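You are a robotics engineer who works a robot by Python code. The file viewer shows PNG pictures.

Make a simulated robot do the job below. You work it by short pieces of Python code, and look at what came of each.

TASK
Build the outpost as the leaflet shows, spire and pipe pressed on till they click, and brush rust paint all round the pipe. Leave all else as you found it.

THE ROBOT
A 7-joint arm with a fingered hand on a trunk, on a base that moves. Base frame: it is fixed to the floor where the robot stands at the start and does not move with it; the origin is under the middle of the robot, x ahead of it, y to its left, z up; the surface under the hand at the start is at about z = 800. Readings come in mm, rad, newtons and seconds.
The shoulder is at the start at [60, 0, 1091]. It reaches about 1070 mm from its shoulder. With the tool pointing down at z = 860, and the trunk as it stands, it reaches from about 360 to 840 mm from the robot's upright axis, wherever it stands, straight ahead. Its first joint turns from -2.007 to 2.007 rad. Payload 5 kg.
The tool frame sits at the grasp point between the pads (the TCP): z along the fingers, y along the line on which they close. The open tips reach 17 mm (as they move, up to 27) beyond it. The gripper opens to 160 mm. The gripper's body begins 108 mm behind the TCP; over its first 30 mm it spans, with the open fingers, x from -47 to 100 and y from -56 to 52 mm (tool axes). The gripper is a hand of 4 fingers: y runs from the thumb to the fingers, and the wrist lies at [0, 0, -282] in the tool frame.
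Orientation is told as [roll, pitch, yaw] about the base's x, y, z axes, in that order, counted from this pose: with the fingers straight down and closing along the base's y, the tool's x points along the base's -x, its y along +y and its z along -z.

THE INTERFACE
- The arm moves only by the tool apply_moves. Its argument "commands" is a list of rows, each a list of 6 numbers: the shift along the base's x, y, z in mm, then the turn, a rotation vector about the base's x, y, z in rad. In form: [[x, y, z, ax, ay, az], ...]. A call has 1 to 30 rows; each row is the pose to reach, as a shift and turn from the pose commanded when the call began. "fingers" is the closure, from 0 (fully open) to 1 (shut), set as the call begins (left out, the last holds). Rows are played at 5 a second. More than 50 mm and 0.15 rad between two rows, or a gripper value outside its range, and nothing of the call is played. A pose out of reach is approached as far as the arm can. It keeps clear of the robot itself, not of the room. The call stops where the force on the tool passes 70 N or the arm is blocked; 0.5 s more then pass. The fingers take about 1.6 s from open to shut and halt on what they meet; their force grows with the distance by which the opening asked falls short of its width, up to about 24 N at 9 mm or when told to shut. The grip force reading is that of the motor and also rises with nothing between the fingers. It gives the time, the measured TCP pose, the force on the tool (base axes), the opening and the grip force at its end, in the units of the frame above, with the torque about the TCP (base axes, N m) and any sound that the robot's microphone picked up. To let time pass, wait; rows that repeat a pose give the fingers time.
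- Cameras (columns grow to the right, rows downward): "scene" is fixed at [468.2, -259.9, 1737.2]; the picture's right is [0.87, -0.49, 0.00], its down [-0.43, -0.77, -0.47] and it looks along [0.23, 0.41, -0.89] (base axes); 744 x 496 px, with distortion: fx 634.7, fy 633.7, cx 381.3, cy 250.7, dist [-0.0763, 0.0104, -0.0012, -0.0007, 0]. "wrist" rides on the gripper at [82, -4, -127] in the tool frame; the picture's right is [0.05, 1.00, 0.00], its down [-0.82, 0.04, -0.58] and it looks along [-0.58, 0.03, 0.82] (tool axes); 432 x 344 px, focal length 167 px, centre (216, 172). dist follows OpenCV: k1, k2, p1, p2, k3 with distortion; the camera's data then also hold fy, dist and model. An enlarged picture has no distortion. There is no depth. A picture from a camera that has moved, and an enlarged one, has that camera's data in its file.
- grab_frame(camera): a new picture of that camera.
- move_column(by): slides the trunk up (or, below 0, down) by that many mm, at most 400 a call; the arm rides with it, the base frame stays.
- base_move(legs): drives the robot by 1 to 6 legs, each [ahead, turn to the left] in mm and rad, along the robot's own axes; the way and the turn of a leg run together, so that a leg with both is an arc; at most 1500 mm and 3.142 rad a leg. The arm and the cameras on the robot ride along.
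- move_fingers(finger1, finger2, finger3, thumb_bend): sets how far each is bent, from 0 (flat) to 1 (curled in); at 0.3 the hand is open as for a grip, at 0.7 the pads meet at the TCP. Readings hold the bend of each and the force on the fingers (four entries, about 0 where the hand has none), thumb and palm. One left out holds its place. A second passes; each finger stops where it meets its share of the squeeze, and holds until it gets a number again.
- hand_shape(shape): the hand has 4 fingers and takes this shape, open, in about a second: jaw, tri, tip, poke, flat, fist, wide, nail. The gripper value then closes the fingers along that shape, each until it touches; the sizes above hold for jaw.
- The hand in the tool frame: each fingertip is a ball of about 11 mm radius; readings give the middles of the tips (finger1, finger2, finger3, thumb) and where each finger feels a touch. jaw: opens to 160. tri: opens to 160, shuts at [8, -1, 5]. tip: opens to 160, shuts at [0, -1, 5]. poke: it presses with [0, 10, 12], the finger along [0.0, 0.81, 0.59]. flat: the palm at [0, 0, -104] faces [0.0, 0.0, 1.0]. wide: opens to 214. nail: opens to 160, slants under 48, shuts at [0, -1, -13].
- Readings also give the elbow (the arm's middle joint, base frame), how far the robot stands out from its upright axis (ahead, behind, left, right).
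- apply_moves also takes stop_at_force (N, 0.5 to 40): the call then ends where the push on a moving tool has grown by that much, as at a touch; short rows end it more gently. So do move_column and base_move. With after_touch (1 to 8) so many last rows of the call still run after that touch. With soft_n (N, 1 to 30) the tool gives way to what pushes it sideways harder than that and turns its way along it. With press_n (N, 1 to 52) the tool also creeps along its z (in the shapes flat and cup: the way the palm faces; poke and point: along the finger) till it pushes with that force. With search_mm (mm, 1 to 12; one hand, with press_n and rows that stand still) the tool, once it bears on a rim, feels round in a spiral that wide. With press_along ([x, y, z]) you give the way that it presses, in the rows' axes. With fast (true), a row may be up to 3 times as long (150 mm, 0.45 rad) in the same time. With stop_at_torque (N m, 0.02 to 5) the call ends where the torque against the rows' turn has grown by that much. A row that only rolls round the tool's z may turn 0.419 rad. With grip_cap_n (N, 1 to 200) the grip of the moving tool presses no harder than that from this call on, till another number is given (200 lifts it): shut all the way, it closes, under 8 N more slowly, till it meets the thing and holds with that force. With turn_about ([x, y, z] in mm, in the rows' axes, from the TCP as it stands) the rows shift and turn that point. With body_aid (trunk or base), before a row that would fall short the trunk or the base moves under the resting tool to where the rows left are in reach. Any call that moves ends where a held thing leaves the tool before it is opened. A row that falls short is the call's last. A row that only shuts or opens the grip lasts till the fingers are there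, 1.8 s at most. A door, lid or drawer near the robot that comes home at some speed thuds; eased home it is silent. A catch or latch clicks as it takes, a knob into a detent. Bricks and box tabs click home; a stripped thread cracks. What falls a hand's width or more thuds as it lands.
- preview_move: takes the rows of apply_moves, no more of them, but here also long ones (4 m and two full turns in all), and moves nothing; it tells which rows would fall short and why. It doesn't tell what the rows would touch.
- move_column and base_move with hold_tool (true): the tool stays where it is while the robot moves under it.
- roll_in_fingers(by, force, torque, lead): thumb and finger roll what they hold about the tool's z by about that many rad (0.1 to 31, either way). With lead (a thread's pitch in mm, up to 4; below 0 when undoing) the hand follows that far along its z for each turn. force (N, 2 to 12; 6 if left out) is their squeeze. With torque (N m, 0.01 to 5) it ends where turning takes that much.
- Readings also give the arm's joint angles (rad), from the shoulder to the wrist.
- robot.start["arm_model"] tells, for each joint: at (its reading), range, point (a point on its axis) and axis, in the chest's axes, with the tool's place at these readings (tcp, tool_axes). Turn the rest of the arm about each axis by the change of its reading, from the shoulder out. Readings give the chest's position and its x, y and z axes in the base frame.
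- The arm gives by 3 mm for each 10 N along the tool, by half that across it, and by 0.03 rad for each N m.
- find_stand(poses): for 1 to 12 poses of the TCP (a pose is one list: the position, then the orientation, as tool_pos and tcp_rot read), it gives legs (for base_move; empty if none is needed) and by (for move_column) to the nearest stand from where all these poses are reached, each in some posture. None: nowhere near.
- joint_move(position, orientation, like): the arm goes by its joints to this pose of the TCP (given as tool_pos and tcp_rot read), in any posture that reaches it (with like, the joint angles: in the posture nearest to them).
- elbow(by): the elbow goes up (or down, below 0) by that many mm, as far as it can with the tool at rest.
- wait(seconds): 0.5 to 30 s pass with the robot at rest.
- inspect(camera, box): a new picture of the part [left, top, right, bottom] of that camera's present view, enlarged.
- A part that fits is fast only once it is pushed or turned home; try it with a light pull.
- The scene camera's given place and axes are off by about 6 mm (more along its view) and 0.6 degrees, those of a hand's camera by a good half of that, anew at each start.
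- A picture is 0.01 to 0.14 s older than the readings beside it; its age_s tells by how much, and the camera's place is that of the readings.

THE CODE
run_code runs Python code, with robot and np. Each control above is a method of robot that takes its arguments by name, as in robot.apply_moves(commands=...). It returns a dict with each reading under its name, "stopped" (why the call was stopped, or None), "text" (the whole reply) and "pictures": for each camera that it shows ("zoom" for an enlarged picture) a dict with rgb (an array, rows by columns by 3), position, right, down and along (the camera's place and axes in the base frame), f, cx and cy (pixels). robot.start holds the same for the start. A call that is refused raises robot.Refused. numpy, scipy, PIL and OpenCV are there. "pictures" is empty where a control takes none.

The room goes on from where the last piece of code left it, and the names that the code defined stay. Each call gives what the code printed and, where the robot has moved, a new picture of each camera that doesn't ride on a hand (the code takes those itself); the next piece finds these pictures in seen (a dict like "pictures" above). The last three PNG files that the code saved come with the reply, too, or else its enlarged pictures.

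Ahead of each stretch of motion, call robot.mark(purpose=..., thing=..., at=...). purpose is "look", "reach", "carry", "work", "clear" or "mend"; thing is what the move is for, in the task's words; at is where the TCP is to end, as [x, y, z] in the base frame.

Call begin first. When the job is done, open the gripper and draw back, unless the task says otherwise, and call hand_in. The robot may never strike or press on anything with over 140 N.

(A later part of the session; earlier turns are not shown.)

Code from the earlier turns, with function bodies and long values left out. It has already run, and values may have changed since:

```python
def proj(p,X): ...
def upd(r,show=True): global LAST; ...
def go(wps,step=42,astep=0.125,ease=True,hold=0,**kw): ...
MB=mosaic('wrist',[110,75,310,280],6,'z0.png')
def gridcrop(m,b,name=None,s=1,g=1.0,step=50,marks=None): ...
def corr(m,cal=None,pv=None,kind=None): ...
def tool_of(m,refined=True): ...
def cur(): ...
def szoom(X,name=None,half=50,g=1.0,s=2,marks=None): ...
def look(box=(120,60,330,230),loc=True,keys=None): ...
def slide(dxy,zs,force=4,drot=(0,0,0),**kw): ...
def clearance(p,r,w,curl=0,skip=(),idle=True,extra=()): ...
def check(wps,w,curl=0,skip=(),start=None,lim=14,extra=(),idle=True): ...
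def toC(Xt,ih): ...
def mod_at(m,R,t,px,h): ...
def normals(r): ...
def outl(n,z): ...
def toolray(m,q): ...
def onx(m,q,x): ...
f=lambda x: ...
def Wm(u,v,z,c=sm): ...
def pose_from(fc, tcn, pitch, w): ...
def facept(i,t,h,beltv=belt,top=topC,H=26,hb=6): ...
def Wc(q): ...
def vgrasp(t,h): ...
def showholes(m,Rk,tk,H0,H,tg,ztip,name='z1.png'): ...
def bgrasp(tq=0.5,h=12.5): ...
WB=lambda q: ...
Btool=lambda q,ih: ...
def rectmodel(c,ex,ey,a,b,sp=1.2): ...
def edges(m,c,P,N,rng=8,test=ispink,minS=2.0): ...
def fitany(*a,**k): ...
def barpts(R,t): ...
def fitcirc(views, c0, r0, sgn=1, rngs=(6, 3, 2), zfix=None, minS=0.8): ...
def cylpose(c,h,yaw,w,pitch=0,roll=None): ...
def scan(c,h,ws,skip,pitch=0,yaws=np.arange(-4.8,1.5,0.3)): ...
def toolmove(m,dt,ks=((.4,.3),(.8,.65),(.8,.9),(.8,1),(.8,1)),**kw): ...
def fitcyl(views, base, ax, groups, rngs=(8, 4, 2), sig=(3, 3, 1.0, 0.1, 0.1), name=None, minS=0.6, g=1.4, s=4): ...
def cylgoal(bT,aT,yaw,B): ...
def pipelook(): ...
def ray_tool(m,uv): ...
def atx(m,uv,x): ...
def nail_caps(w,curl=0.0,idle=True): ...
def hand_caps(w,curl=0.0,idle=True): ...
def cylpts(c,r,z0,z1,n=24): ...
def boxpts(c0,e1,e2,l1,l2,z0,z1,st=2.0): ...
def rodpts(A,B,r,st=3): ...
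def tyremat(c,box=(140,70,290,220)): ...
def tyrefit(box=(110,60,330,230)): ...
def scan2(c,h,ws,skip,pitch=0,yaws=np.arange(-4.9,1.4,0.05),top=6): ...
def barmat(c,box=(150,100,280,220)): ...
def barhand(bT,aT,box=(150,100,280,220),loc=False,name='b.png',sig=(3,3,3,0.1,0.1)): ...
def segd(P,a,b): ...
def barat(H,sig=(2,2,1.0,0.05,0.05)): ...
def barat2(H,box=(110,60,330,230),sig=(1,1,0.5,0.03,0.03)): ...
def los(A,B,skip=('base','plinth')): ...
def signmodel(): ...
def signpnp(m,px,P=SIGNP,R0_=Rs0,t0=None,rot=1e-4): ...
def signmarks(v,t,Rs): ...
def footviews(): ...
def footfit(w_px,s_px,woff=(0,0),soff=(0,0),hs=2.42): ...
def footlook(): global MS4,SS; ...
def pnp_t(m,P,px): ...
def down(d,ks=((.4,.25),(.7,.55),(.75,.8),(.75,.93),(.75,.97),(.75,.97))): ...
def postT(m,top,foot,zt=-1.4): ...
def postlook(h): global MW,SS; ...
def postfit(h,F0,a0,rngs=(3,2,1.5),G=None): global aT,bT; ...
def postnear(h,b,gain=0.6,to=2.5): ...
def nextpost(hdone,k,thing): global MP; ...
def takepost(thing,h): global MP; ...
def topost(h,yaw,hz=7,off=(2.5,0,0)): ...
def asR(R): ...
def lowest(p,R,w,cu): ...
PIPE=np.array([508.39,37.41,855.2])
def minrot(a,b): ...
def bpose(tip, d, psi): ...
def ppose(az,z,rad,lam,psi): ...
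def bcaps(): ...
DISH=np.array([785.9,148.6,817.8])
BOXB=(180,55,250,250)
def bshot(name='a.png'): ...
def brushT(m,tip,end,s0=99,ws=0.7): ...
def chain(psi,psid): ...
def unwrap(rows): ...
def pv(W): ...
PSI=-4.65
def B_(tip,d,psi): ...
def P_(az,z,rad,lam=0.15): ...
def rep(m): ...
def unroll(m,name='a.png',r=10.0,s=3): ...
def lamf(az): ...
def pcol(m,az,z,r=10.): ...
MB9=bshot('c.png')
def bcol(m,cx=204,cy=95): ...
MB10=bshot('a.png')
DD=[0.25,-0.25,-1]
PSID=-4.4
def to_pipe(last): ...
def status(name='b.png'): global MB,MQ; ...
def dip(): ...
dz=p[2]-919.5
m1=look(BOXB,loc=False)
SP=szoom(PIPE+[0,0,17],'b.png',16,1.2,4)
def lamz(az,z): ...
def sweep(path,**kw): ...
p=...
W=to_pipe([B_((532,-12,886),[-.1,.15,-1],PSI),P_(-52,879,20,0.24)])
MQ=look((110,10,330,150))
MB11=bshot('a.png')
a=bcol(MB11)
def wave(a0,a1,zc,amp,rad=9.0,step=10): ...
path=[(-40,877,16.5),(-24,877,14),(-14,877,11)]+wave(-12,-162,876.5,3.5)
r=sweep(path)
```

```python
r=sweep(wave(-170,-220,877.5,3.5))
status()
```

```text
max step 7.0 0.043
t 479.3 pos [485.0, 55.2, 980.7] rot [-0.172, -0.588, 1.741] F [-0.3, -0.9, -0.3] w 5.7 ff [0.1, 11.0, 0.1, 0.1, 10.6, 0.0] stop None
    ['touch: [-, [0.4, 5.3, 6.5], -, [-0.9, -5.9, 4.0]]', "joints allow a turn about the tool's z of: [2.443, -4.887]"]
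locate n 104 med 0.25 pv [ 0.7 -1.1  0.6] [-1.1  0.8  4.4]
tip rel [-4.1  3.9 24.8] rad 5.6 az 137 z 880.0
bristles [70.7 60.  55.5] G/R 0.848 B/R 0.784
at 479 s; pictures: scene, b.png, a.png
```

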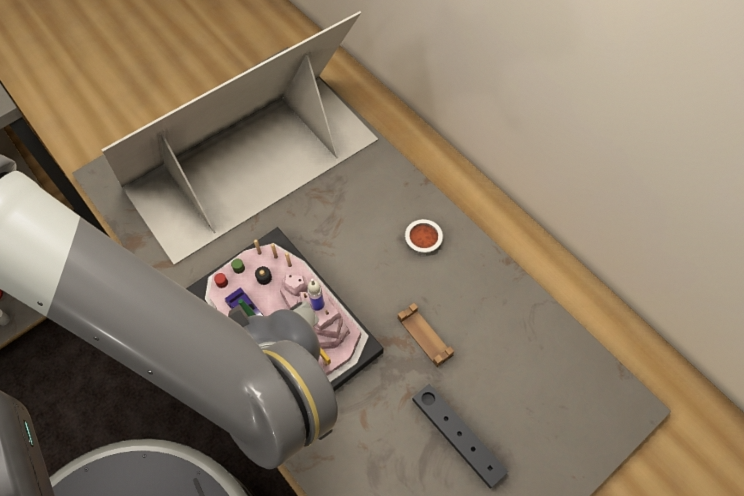

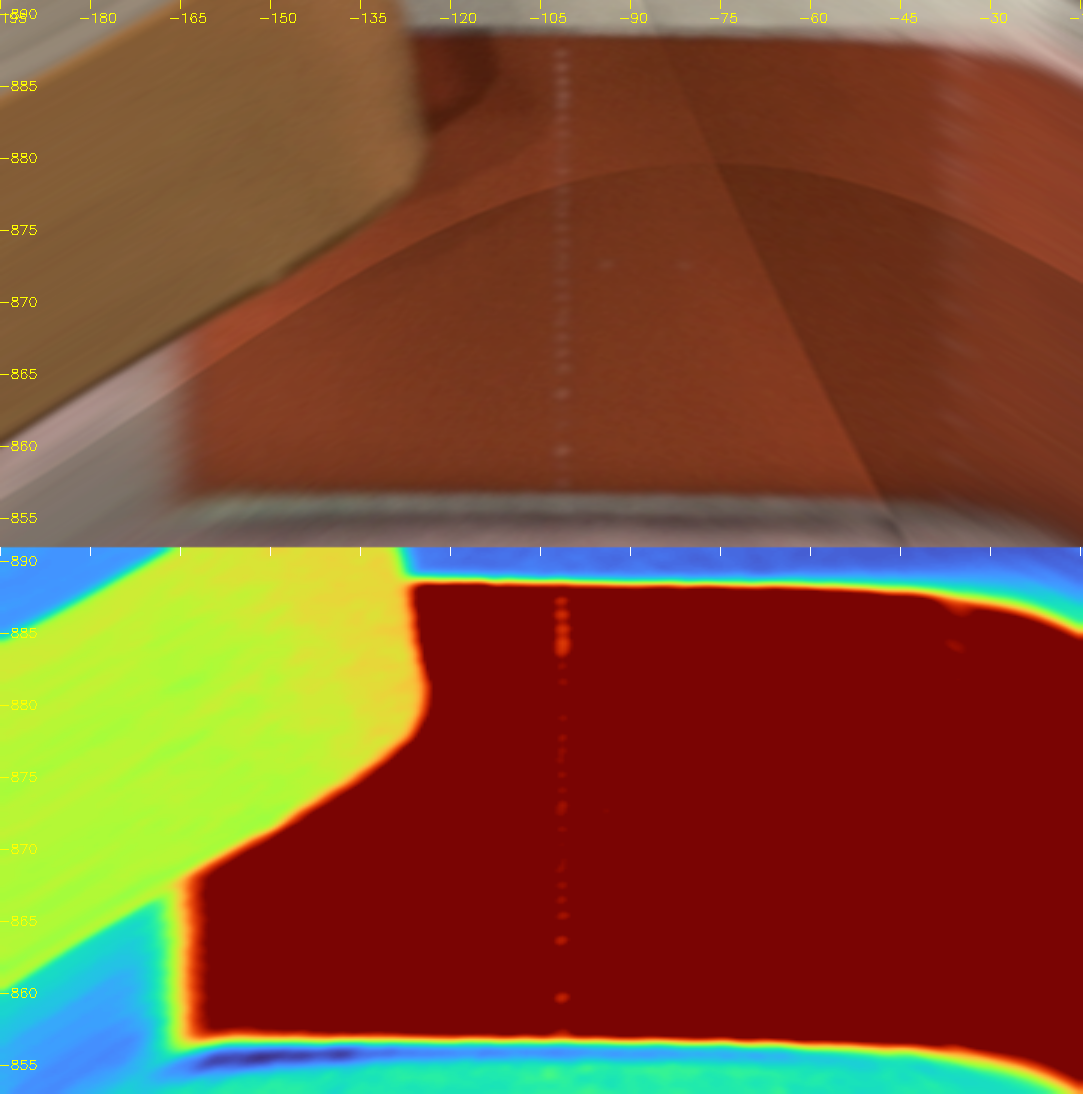

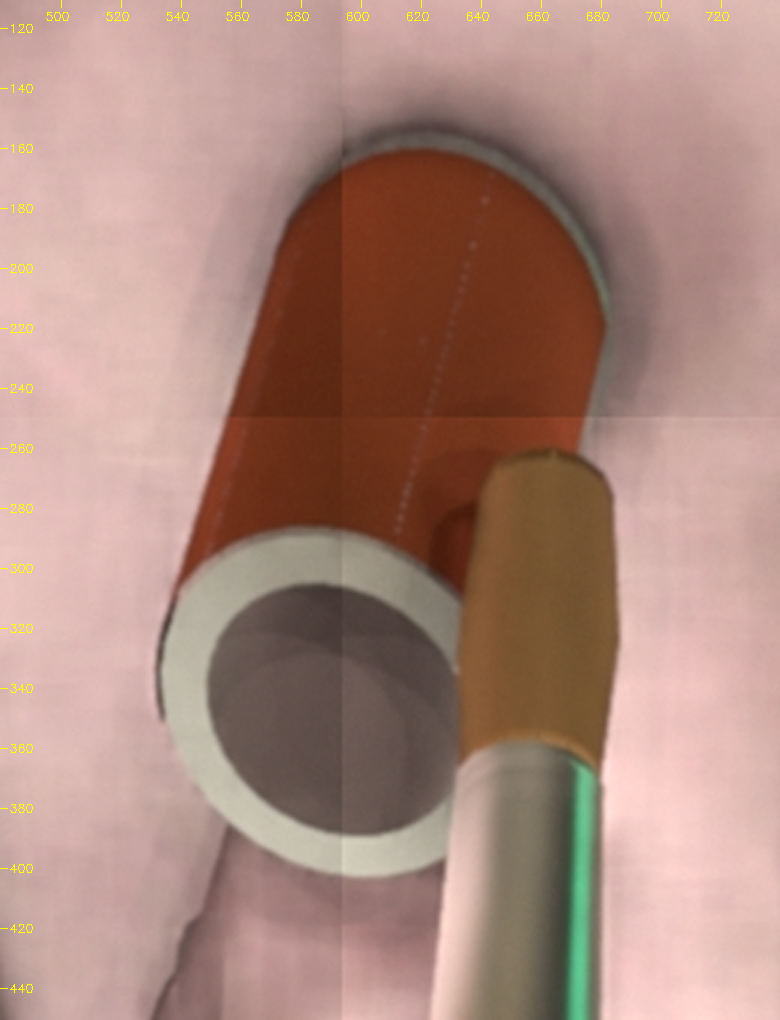

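```python
a=bcol(MB,242,40); print('bristles',a,a[1]/a[0])
W=[P_(-185,880,11.5,0.25),P_(-178,880,18,0.25)]
check(W,6,1.65,skip=('brush','pipe'),extra=bcaps(),lim=25)
robot.mark(purpose='work',thing='rust paint on the pipe',at=[float(x) for x in W[-1][0]])
r=go(W,step=7,astep=0.05)
MQ=look((110,10,330,150)); rep(MQ)
u,v=proj(corr(MQ),PIPE+[0,0,17]); gridcrop(MQ,(u-130,v-170,u+160,v+170),'b.png',3,1.2,20)
MB12=bshot('a.png'); a=bcol(MB12); print(a,a[1]/a[0])
```

```text
bristles [94.3 67.3 39.4] 0.7139164438945718
clear: {'barrier': (15.7, 'bristle', [465, 32, 980]), 'base': (23.9, 'bristle', [480, 49, 980])}
t 480.8 pos [463.7, 33.6, 978.1] rot [-0.283, -0.737, 1.822] F [-0.6, -0.2, -0.6] w 5.7 ff [0.1, 10.6, 0.1, 0.1, 10.7, 0.0] stop None
    ['touch: [-, [0.0, 4.4, 5.0], -, [0.1, -6.0, 4.2]]', "joints allow a turn about the tool's z of: [2.618, -4.538]"]
locate n 82 med 0.18 pv [0.7 0.1 0.1] [ 0.1 -0.2  4.9]
tip rel [-18.5  -0.7  23.9] rad 18.5 az -178 z 879.1
[110.4  77.   46.1] 0.6967987776121937
at 481 s; pictures: scene, b.png, a.png
```

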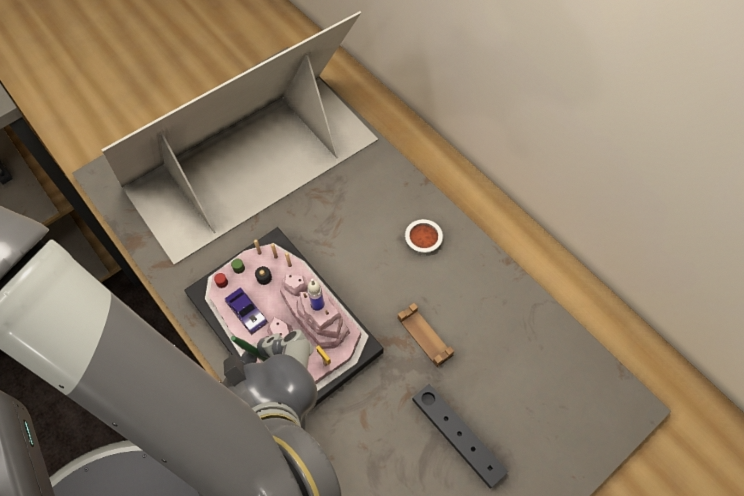

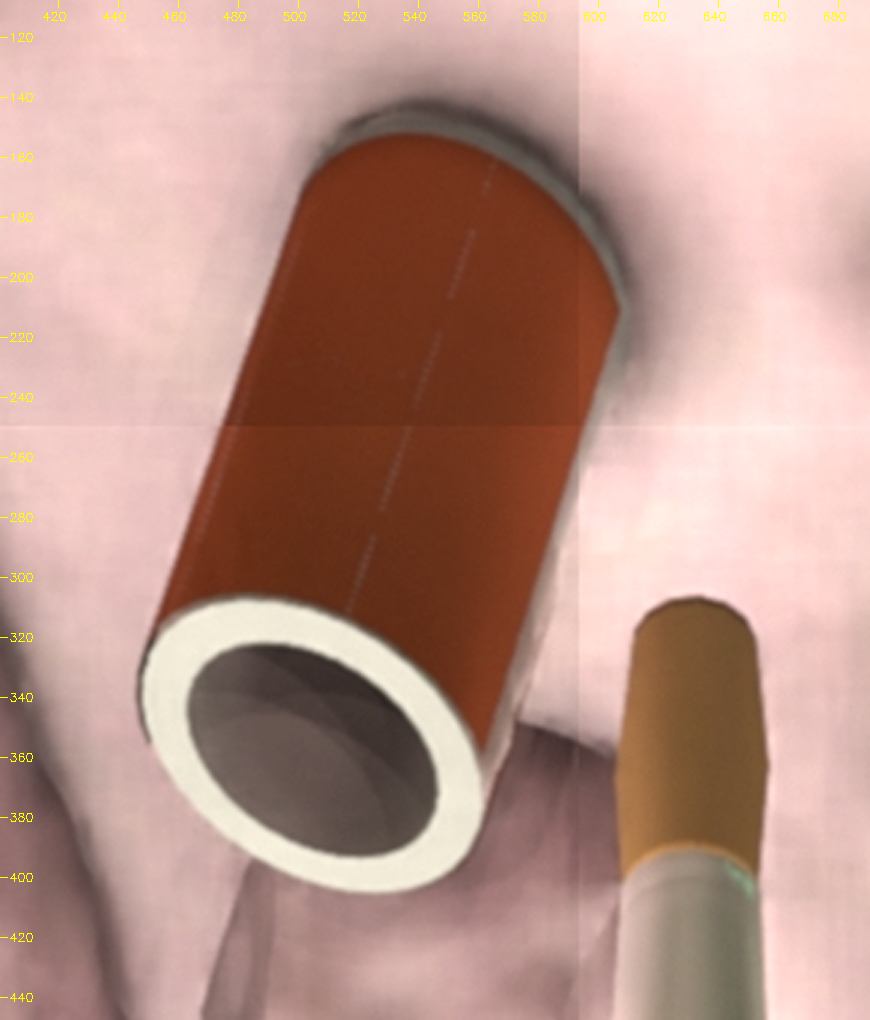

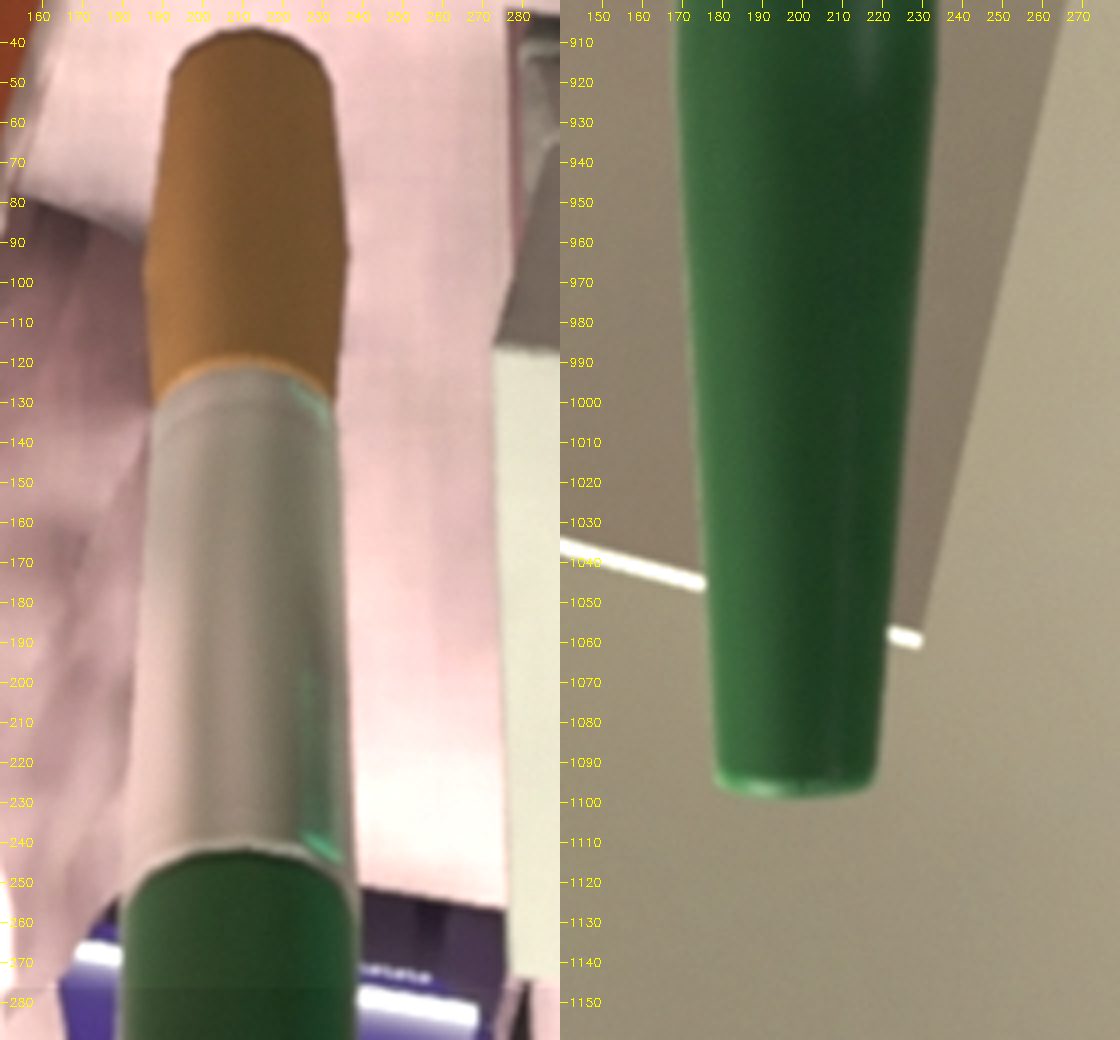

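```python
tipT,dT=brushT(MB12,(212.5,50),(198.5,1096))
def col(az,z,rad): return P_(az,z,rad,lamz(az,z))
W=[col(172,885,14),col(171,885.5,10),col(171,860.5,10)]
check(W,6,1.65,skip=('brush','pipe'),extra=bcaps(),lim=25)
robot.mark(purpose='work',thing='rust paint on the pipe',at=[float(x) for x in W[-1][0]])
r=go(W,step=5,astep=0.04)
MQ=look((110,10,330,150)); rep(MQ)
u,v=proj(corr(MQ),PIPE+[0,0,17]); gridcrop(MQ,(u-130,v-170,u+160,v+170),'b.png',3,1.2,20)
MB13=bshot('a.png'); a=bcol(MB13,214,80); print(a,a[1]/a[0])
```

```text
tip [71.35, -3.27, 73.86] dir [0.7218, -0.0256, 0.6917] res [-0.2, 0.24, 0.58] s 99.4
clear: {'base': (5.1, 'bristle', [476, 38, 961]), 'barrier': (16.0, 'ferrule', [476, 38, 961]), 'plinth': (24.1, 'bristle', [476, 38, 961])}
t 482.9 pos [475.7, 39.5, 962.0] rot [-0.266, -0.745, 1.815] F [0.0, -0.5, 0.5] w 5.7 ff [0.1, 11.0, 0.0, 0.0, 10.6, 0.0] stop None
    ['touch: [-, [-0.3, 5.3, 6.5], -, [-1.4, -4.2, 4.4]]', "joints allow a turn about the tool's z of: [2.618, -4.538]"]
locate n 89 med 0.26 pv [ 0.7 -0.7 -0.5] [-0.7  1.1  5.9]
tip rel [-9.6  0.9  7. ] rad 9.7 az 175 z 862.2
[68.  51.  37.3] 0.7490048380182498
at 483 s; pictures: scene, b.png, a.png
```

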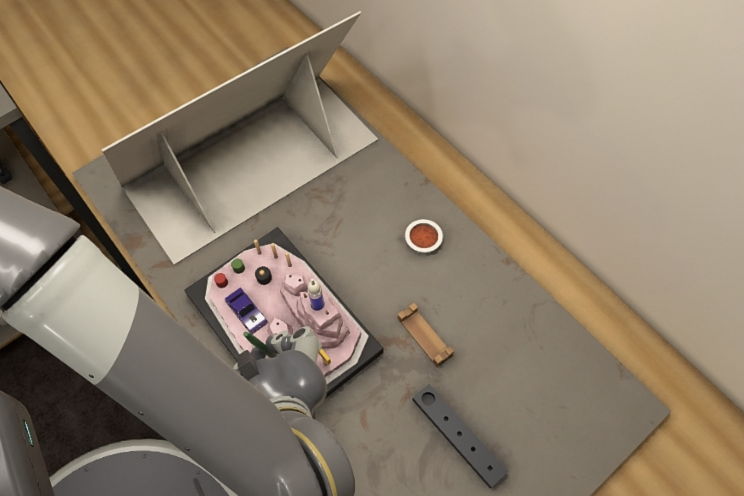

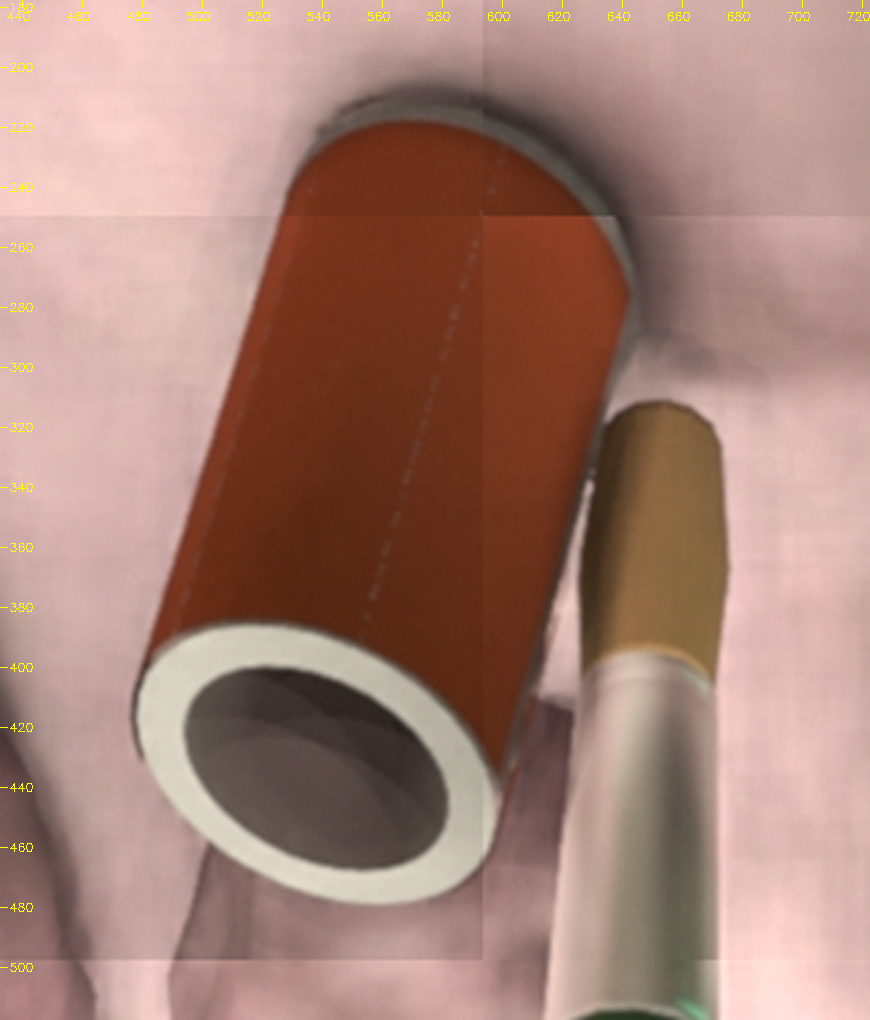

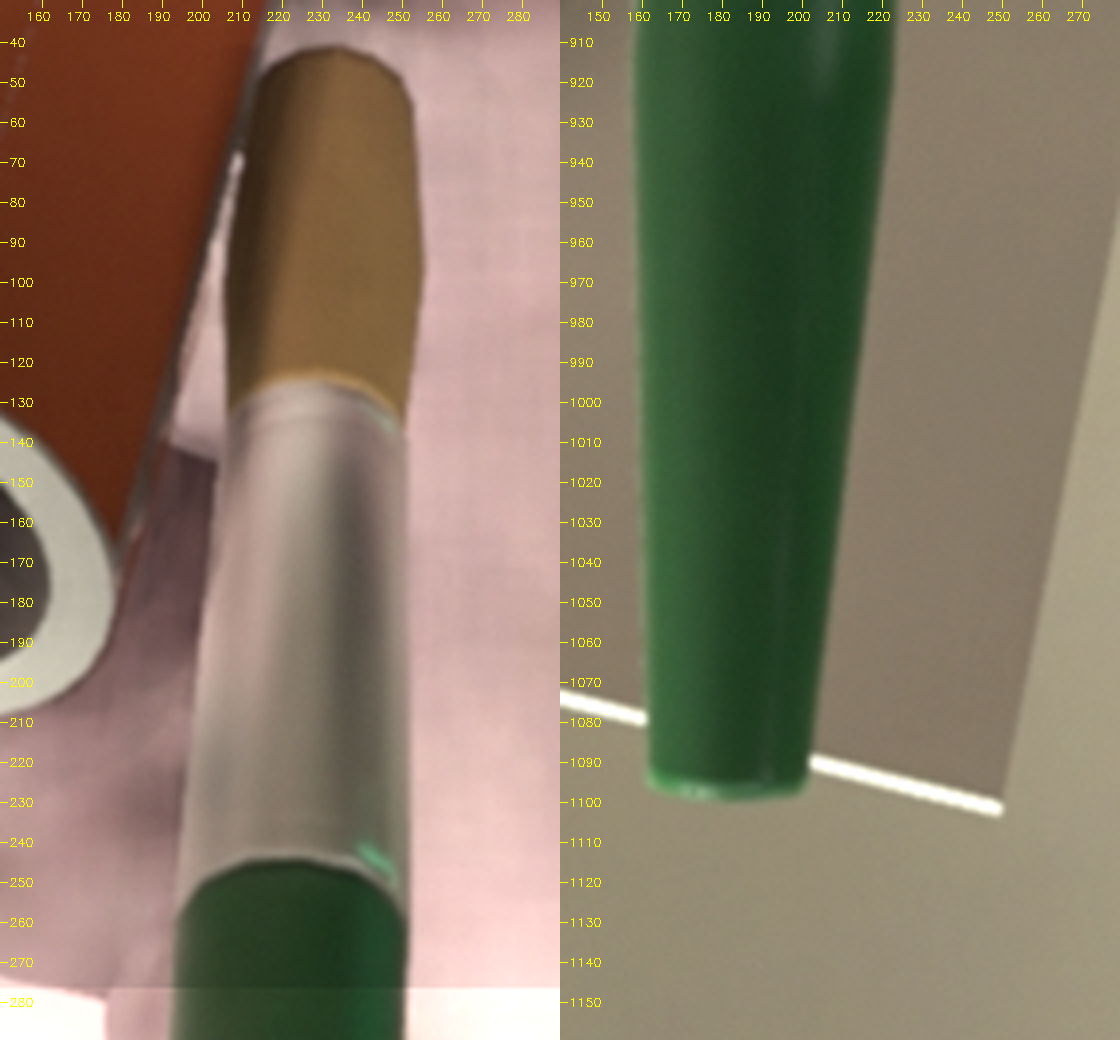

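```python
for nm,m,cx,cy in(('free before',MB12,214,80),('now',MB13,236,85),('empty air',MB10,204,95),('empty pipe',MB9,206,85),('full',MB11,204,95)):
    a=bcol(m,cx,cy); print(nm,a,'%.3f %.3f'%(a[1]/a[0],a[2]/a[0]))
t3,d3=brushT(MB13,(233,55),(181.5,1096))
p,R=tool_of(MQ); d=p+R@t3-PIPE; print(d,np.linalg.norm(d[:2]),np.round(R@d3,3).tolist()); cam=corr(MQ)['position']; ray=(p+R@t3-cam); print(ray/np.linalg.norm(ray),np.linalg.norm(ray))
gridcrop(MQ,(585,260,665,470),'a.png',6,1.4,10)
```

```text
free before [95.  67.1 39.3] 0.706 0.413
now [107.   79.5  50.4] 0.743 0.471
empty air [99.8 78.2 45.8] 0.784 0.459
empty pipe [115.   88.3  54.8] 0.768 0.477
full [89.7 48.4 26.9] 0.539 0.300
tip [70.79, 0.27, 74.59] dir [0.7157, 0.0097, 0.6984] res [-0.24, 0.27, 0.69] s 99.5
[-13.1   1.5   6.2] 13.21128886451588 [0.186, -0.025, -0.982]
[ 0.1  0.7 -0.7] 204.2940372218344
at 483 s; pictures: a.png
```

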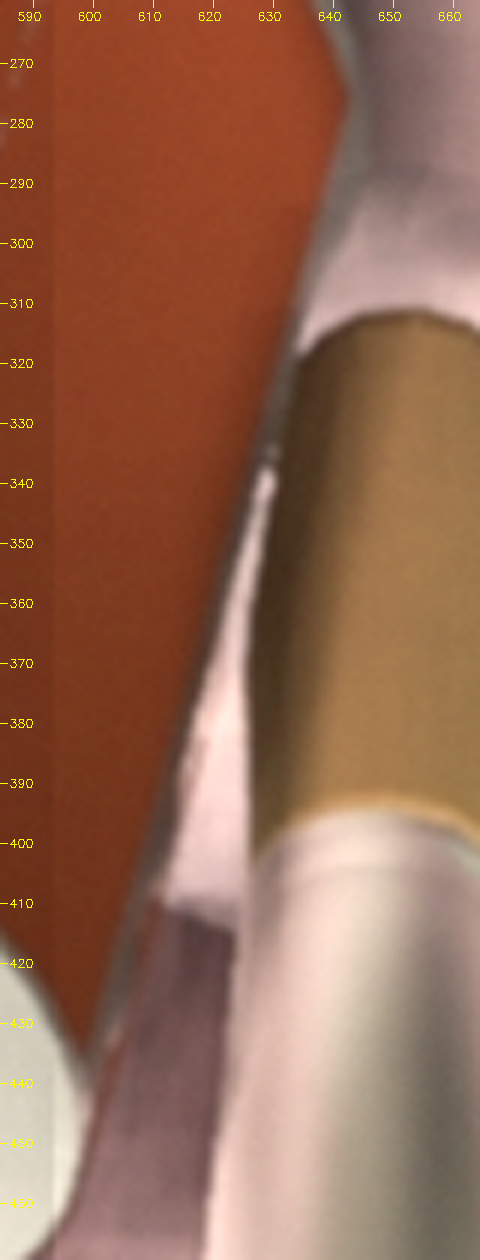

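```python
W=[P_(178,864,18,0.2),P_(-150,874,22,0.2),B_((515,-6,884),[0,.15,-1],PSI)]+dip()[2:]
check(W,6,1.65,skip=('brush',),extra=bcaps(),lim=25); print(pv(W))
robot.mark(purpose='carry',thing='brush to the rust paint',at=[float(x) for x in W[-1][0]])
r=go(W,step=34)
def do_dip(r):
    p=np.array(r['tool_pos']); m=look(BOXB,loc=False); q,R=tool_of(m); tz=(q+R@tipT)[2]; dz=tz-822; print(dz)
    robot.mark(purpose='work',thing='dip the brush in the rust paint',at=[float(p[0]),float(p[1]),float(p[2]-dz)])
    r=slide((0,0),[dz*0.35,dz*0.7,dz-1.5,dz+0.5,dz+2.5,dz+4],force=1.5)
    m1=look(BOXB,loc=False); a=bcol(m1,210,85); print('touch',a,a[1]/a[0])
    gridcrop(m1,[60,0,360,300],'a.png',2,1.2,20)
    return szoom(PIPE+[0,0,17],'b.png',16,1.2,4)
SP4=do_dip(r)
```

```text
clear: {'pipe': (4.5, 'bristle', [470, 34, 965]), 'base': (8.7, 'bristle', [470, 34, 965]), 'dish': (10.6, 'bristle', [760, 169, 928]), 'barrier': (11.5, 'bristle', [470, 34, 965]), 'sign': (22.0, 'bristle', [535, -33, 987])}
every row is in reach
t 486.7 pos [763.3, 170.6, 927.1] rot [-0.14, -0.501, 1.968] F [0.2, -0.4, -0.4] w 5.7 ff [0.0, 10.0, 0.0, 0.0, 10.0, 0.0] stop None
    ['touch: [-, [-0.3, 3.5, 4.3], -, [0.4, -4.9, 4.1]]', "joints allow a turn about the tool's z of: [1.745, -5.585]"]
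7.859268419134651
t 488.1 pos [760.8, 169.9, 920.8] rot [-0.14, -0.501, 1.968] F [-0.1, 0.9, 1.5] w 5.7 ff [0.1, 10.0, 0.0, 0.0, 10.2, 0.1] stop stopped in row 5: the force on the tool changed by as much as was asked; the commanded pose now lies on the row's line, as far along as the tool got
    ['touch: [-, [-0.3, 3.7, 5.0], -, [0.4, -5.1, 3.3]]', "joints allow a turn about the tool's z of: [1.745, -5.585]", "stopped in row 5: the force on the tool changed by as much as was asked; the commanded pose now lies on the row's line, as far along as the tool got"]
touch [106.9  58.   34.2] 0.5426956436994445
at 488 s; pictures: scene, a.png, b.png
```

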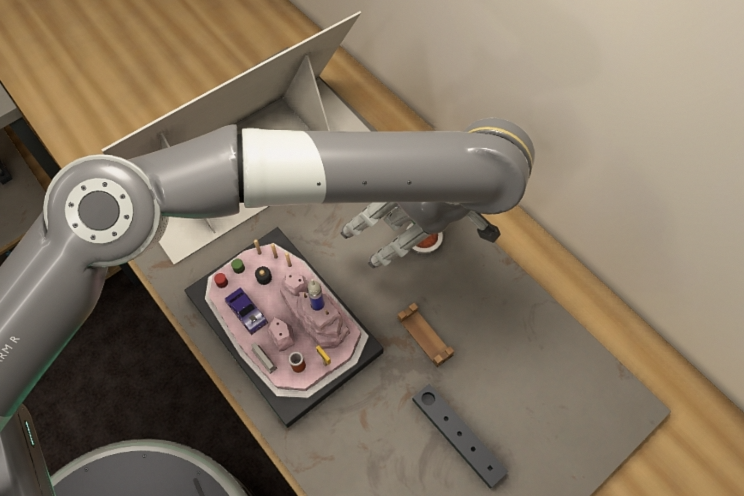

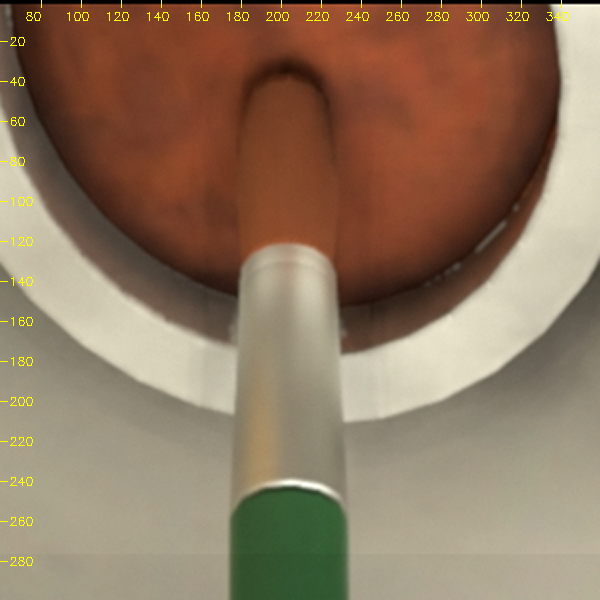

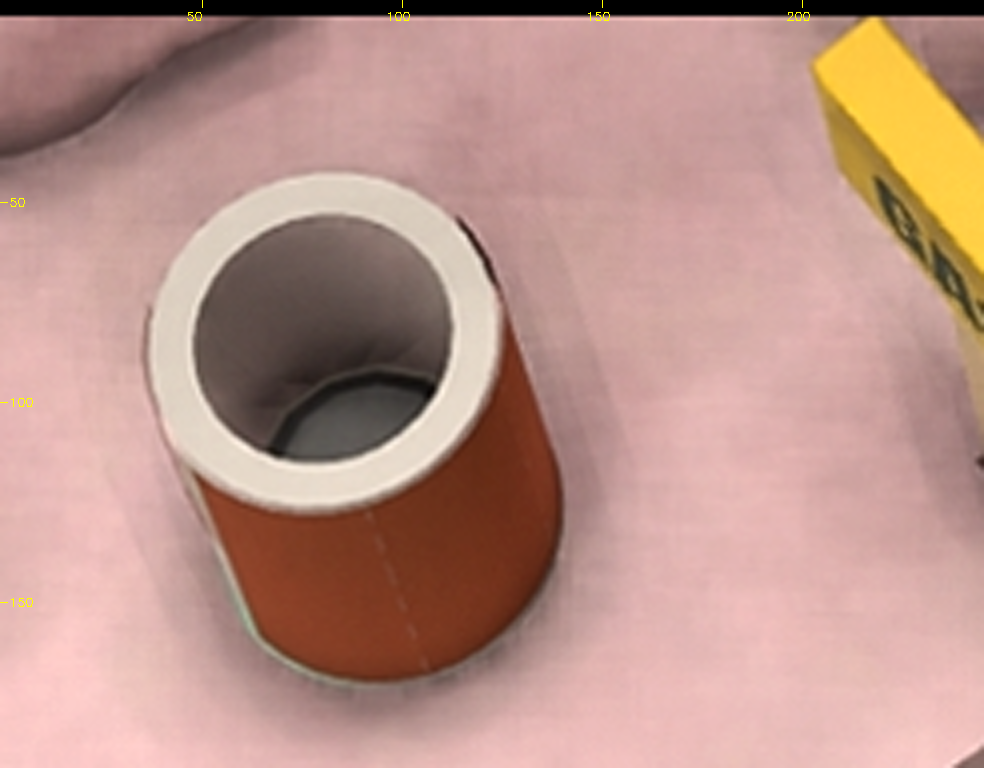

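```python
W=to_pipe([B_((512,-8,892),[0,.15,-1],PSI),P_(-150,888,23,0.22),P_(173,884,20,0.24)])
check(W,6,1.65,skip=('brush','dish'),extra=bcaps(),lim=25); print(pv(W))
robot.mark(purpose='carry',thing='brush to the pipe',at=[float(x) for x in W[-1][0]])
r=go(W,step=36)
MQ=look((110,10,330,150)); rep(MQ)
u,v=proj(corr(MQ),PIPE+[0,0,17]); gridcrop(MQ,(u-130,v-170,u+160,v+170),'b.png',3,1.2,20)
MB14=bshot('a.png'); a=bcol(MB14); print(a,a[1]/a[0])
```

```text
clear: {'pipe': (6.5, 'bristle', [465, 31, 985]), 'barrier': (15.3, 'bristle', [464, 39, 984]), 'sign': (24.3, 'bristle', [535, -36, 993])}
every row is in reach
t 492.1 pos [462.6, 40.3, 982.7] rot [-0.28, -0.74, 1.829] F [1.3, -0.4, 0.4] w 5.7 ff [0.0, 9.7, 0.0, 0.0, 9.8, 0.0] stop None
    ['touch: [-, [-0.4, 3.5, 5.1], -, [0.1, -4.8, 3.9]]', "joints allow a turn about the tool's z of: [2.618, -4.538]"]
locate n 66 med 0.23 pv [ 1.5 -0.4 -0.3] [-1.2 -0.2  5.1]
tip rel [-21.1   2.1  27.2] rad 21.2 az 174 z 882.4
[85.4 45.6 25.2] 0.5335414177375698
at 492 s; pictures: scene, b.png, a.png
```

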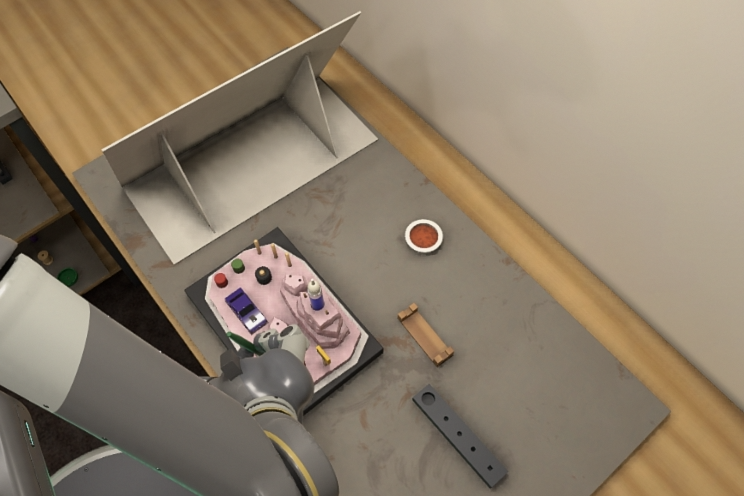

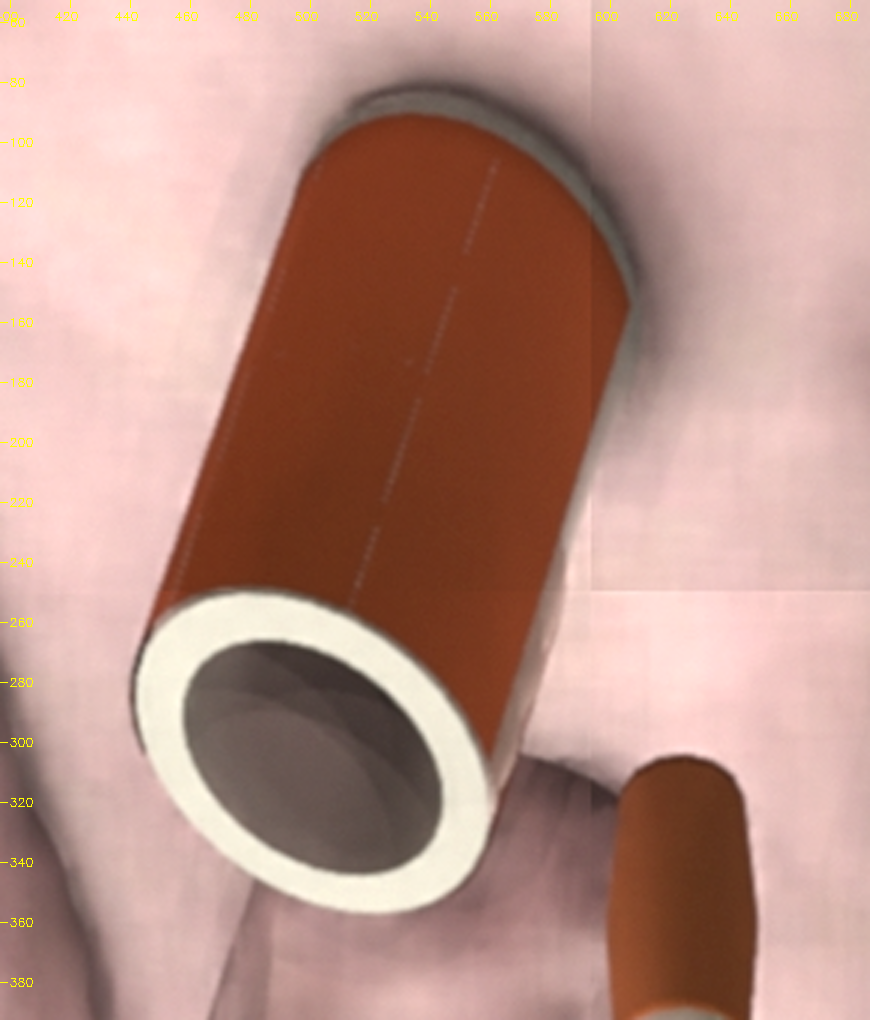

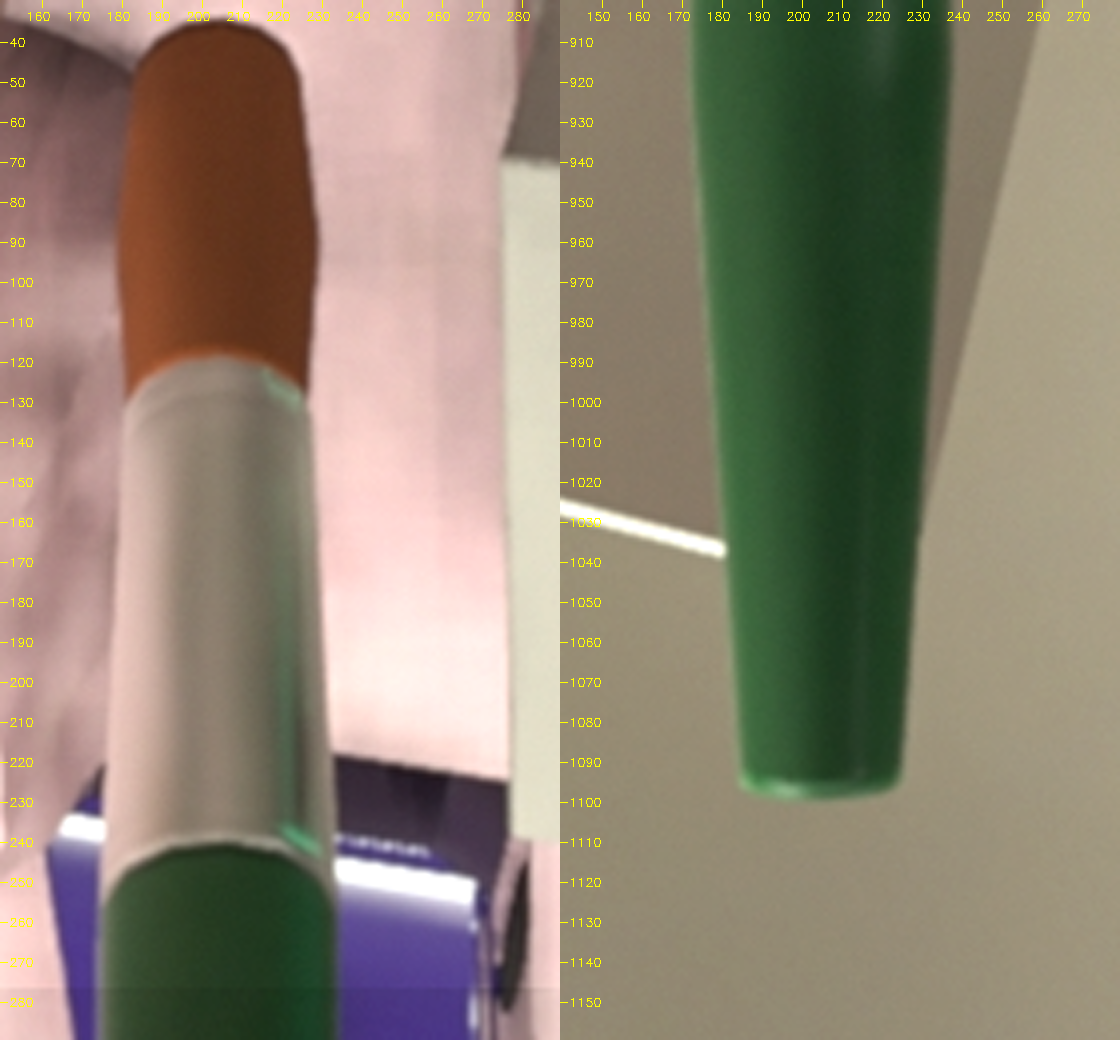

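```python
def setbrush(m,tip,end):
    global tipT,dT
    tipT,dT=brushT(m,tip,end); o,d=ray_tool(m,tip); tipT=tipT-2.2*d/np.linalg.norm(d)
setbrush(MB14,(204,47.5),(205,1096))
def st2(cx=204,cy=75):
    global MQ,MB
    MQ=look((110,0,330,140)); rep(MQ)
    u,v=proj(corr(MQ),PIPE+[0,0,17]); gridcrop(MQ,(u-110,v-150,u+130,v+170),'b.png',4,1.3,20)
    MB=bshot('a.png'); a=bcol(MB,cx,cy); print('bristles',a,'G/R %.3f B/R %.3f'%(a[1]/a[0],a[2]/a[0]))
W=[col(171,883,14),col(170,882,10.8),col(170,860,10.8)]
robot.mark(purpose='work',thing='rust paint on the pipe',at=[float(x) for x in W[-1][0]])
r=go(W,step=5,astep=0.04)
st2(220,80)
```

```text
tip [71.64, -4.73, 73.36] dir [0.7252, -0.0398, 0.6874] res [-0.17, 0.2, 0.47] s 99.3
t 494.1 pos [477.4, 41.0, 957.0] rot [-0.249, -0.747, 1.81] F [0.0, 0.5, 0.0] w 5.7 ff [0.1, 10.0, 0.1, 0.0, 9.8, 0.0] stop None
    ['touch: [-, [-0.6, 3.8, 5.9], -, [0.0, -5.2, 4.3]]', "joints allow a turn about the tool's z of: [2.618, -4.712]"]
locate n 90 med 0.24 pv [ 0.8  0.4 -0.2] [-0.8  1.3  3.5]
tip rel [-7.6  2.   4. ] rad 7.9 az 166 z 859.2
bristles [67.5 39.6 25.8] G/R 0.587 B/R 0.383
at 494 s; pictures: scene, b.png, a.png
```

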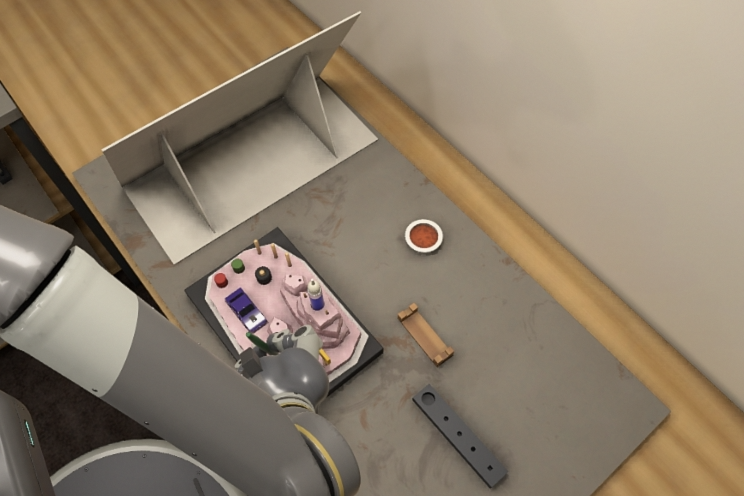

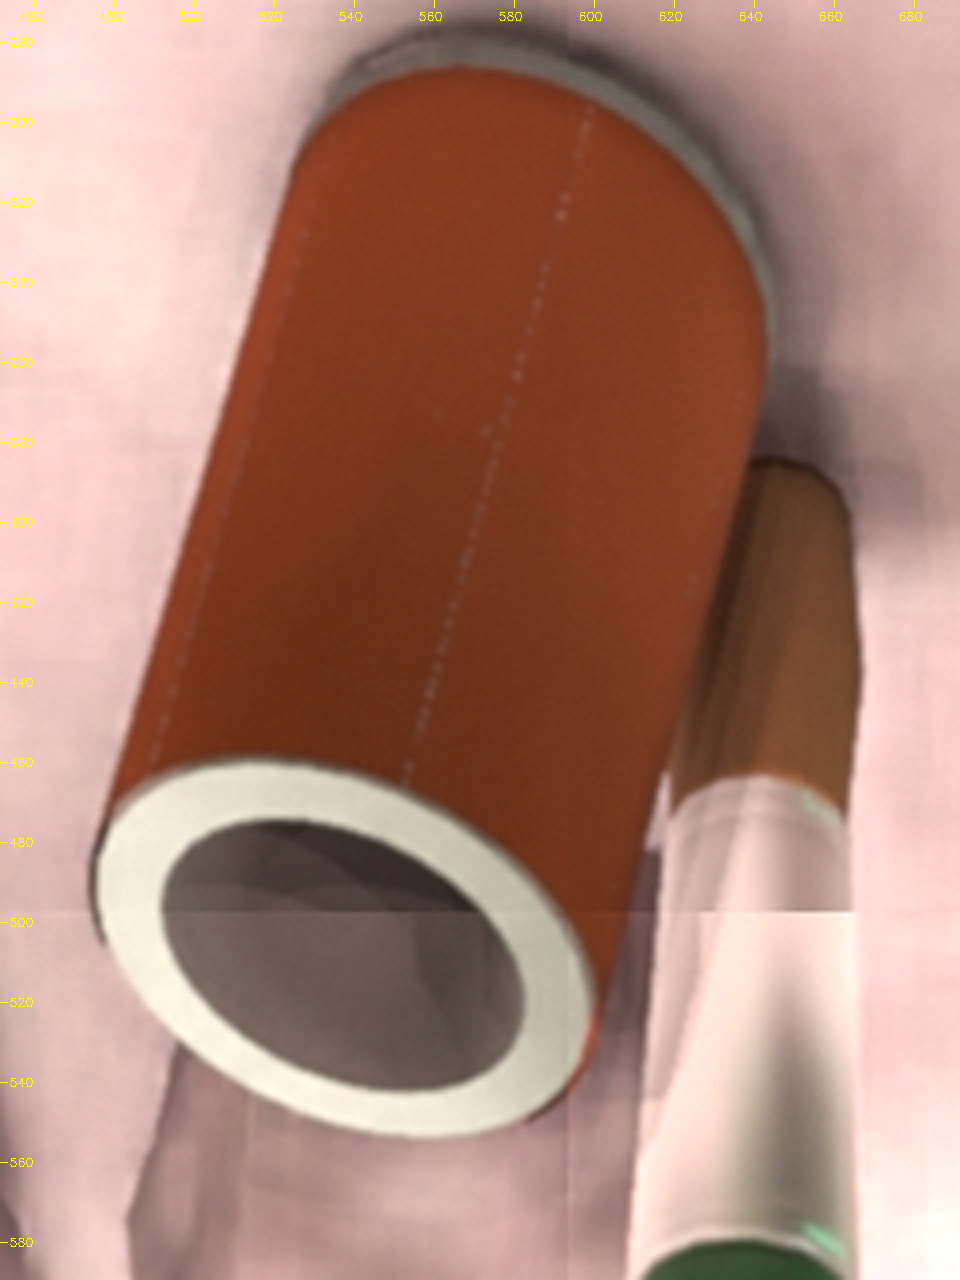

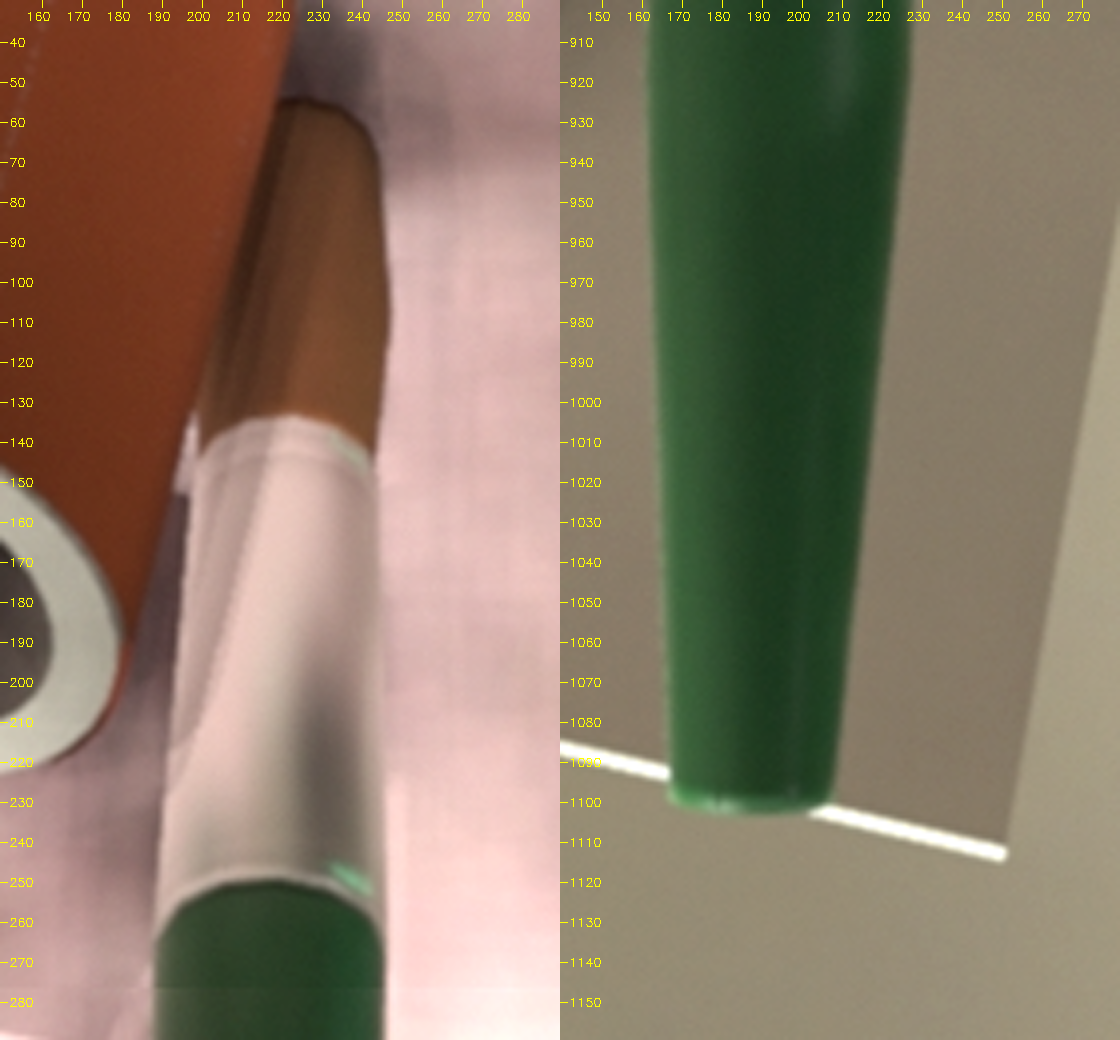

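```python
W=[col(165,863,17),col(138,866,18),col(110,868,16.5),col(108,867,11),col(108,861.5,11)]
check(W,6,1.65,skip=('brush',),extra=bcaps(),lim=25)
robot.mark(purpose='work',thing='rust paint on the pipe',at=[float(x) for x in W[-1][0]])
r=go(W,step=8,astep=0.06)
st2(204,150)
```

```text
clear: {'pipe': (-1.0, 'bristle', [498, 67, 961]), 'base': (6.4, 'bristle', [498, 67, 961]), 'barrier': (9.6, 'bristle', [472, 50, 963]), 'rockC': (12.1, 'bristle', [491, 71, 966])}
t 496.2 pos [496.9, 68.0, 960.8] rot [-0.016, -0.605, 1.634] F [-0.4, 0.4, -0.5] w 5.7 ff [0.0, 9.6, 0.0, 0.0, 9.7, 0.0] stop None
    ['touch: [-, [0.5, 3.5, 5.0], -, [0.2, -5.0, 3.3]]', "joints allow a turn about the tool's z of: [2.269, -5.061]"]
locate n 47 med 0.27 pv [ 3.7  1.2 -0.2] [-6.  12.6  4.9]
tip rel [-5.1 10.9  6. ] rad 12.0 az 115 z 861.2
bristles [117.2 109.3  99.4] G/R 0.933 B/R 0.849
at 496 s; pictures: scene, b.png, a.png
```

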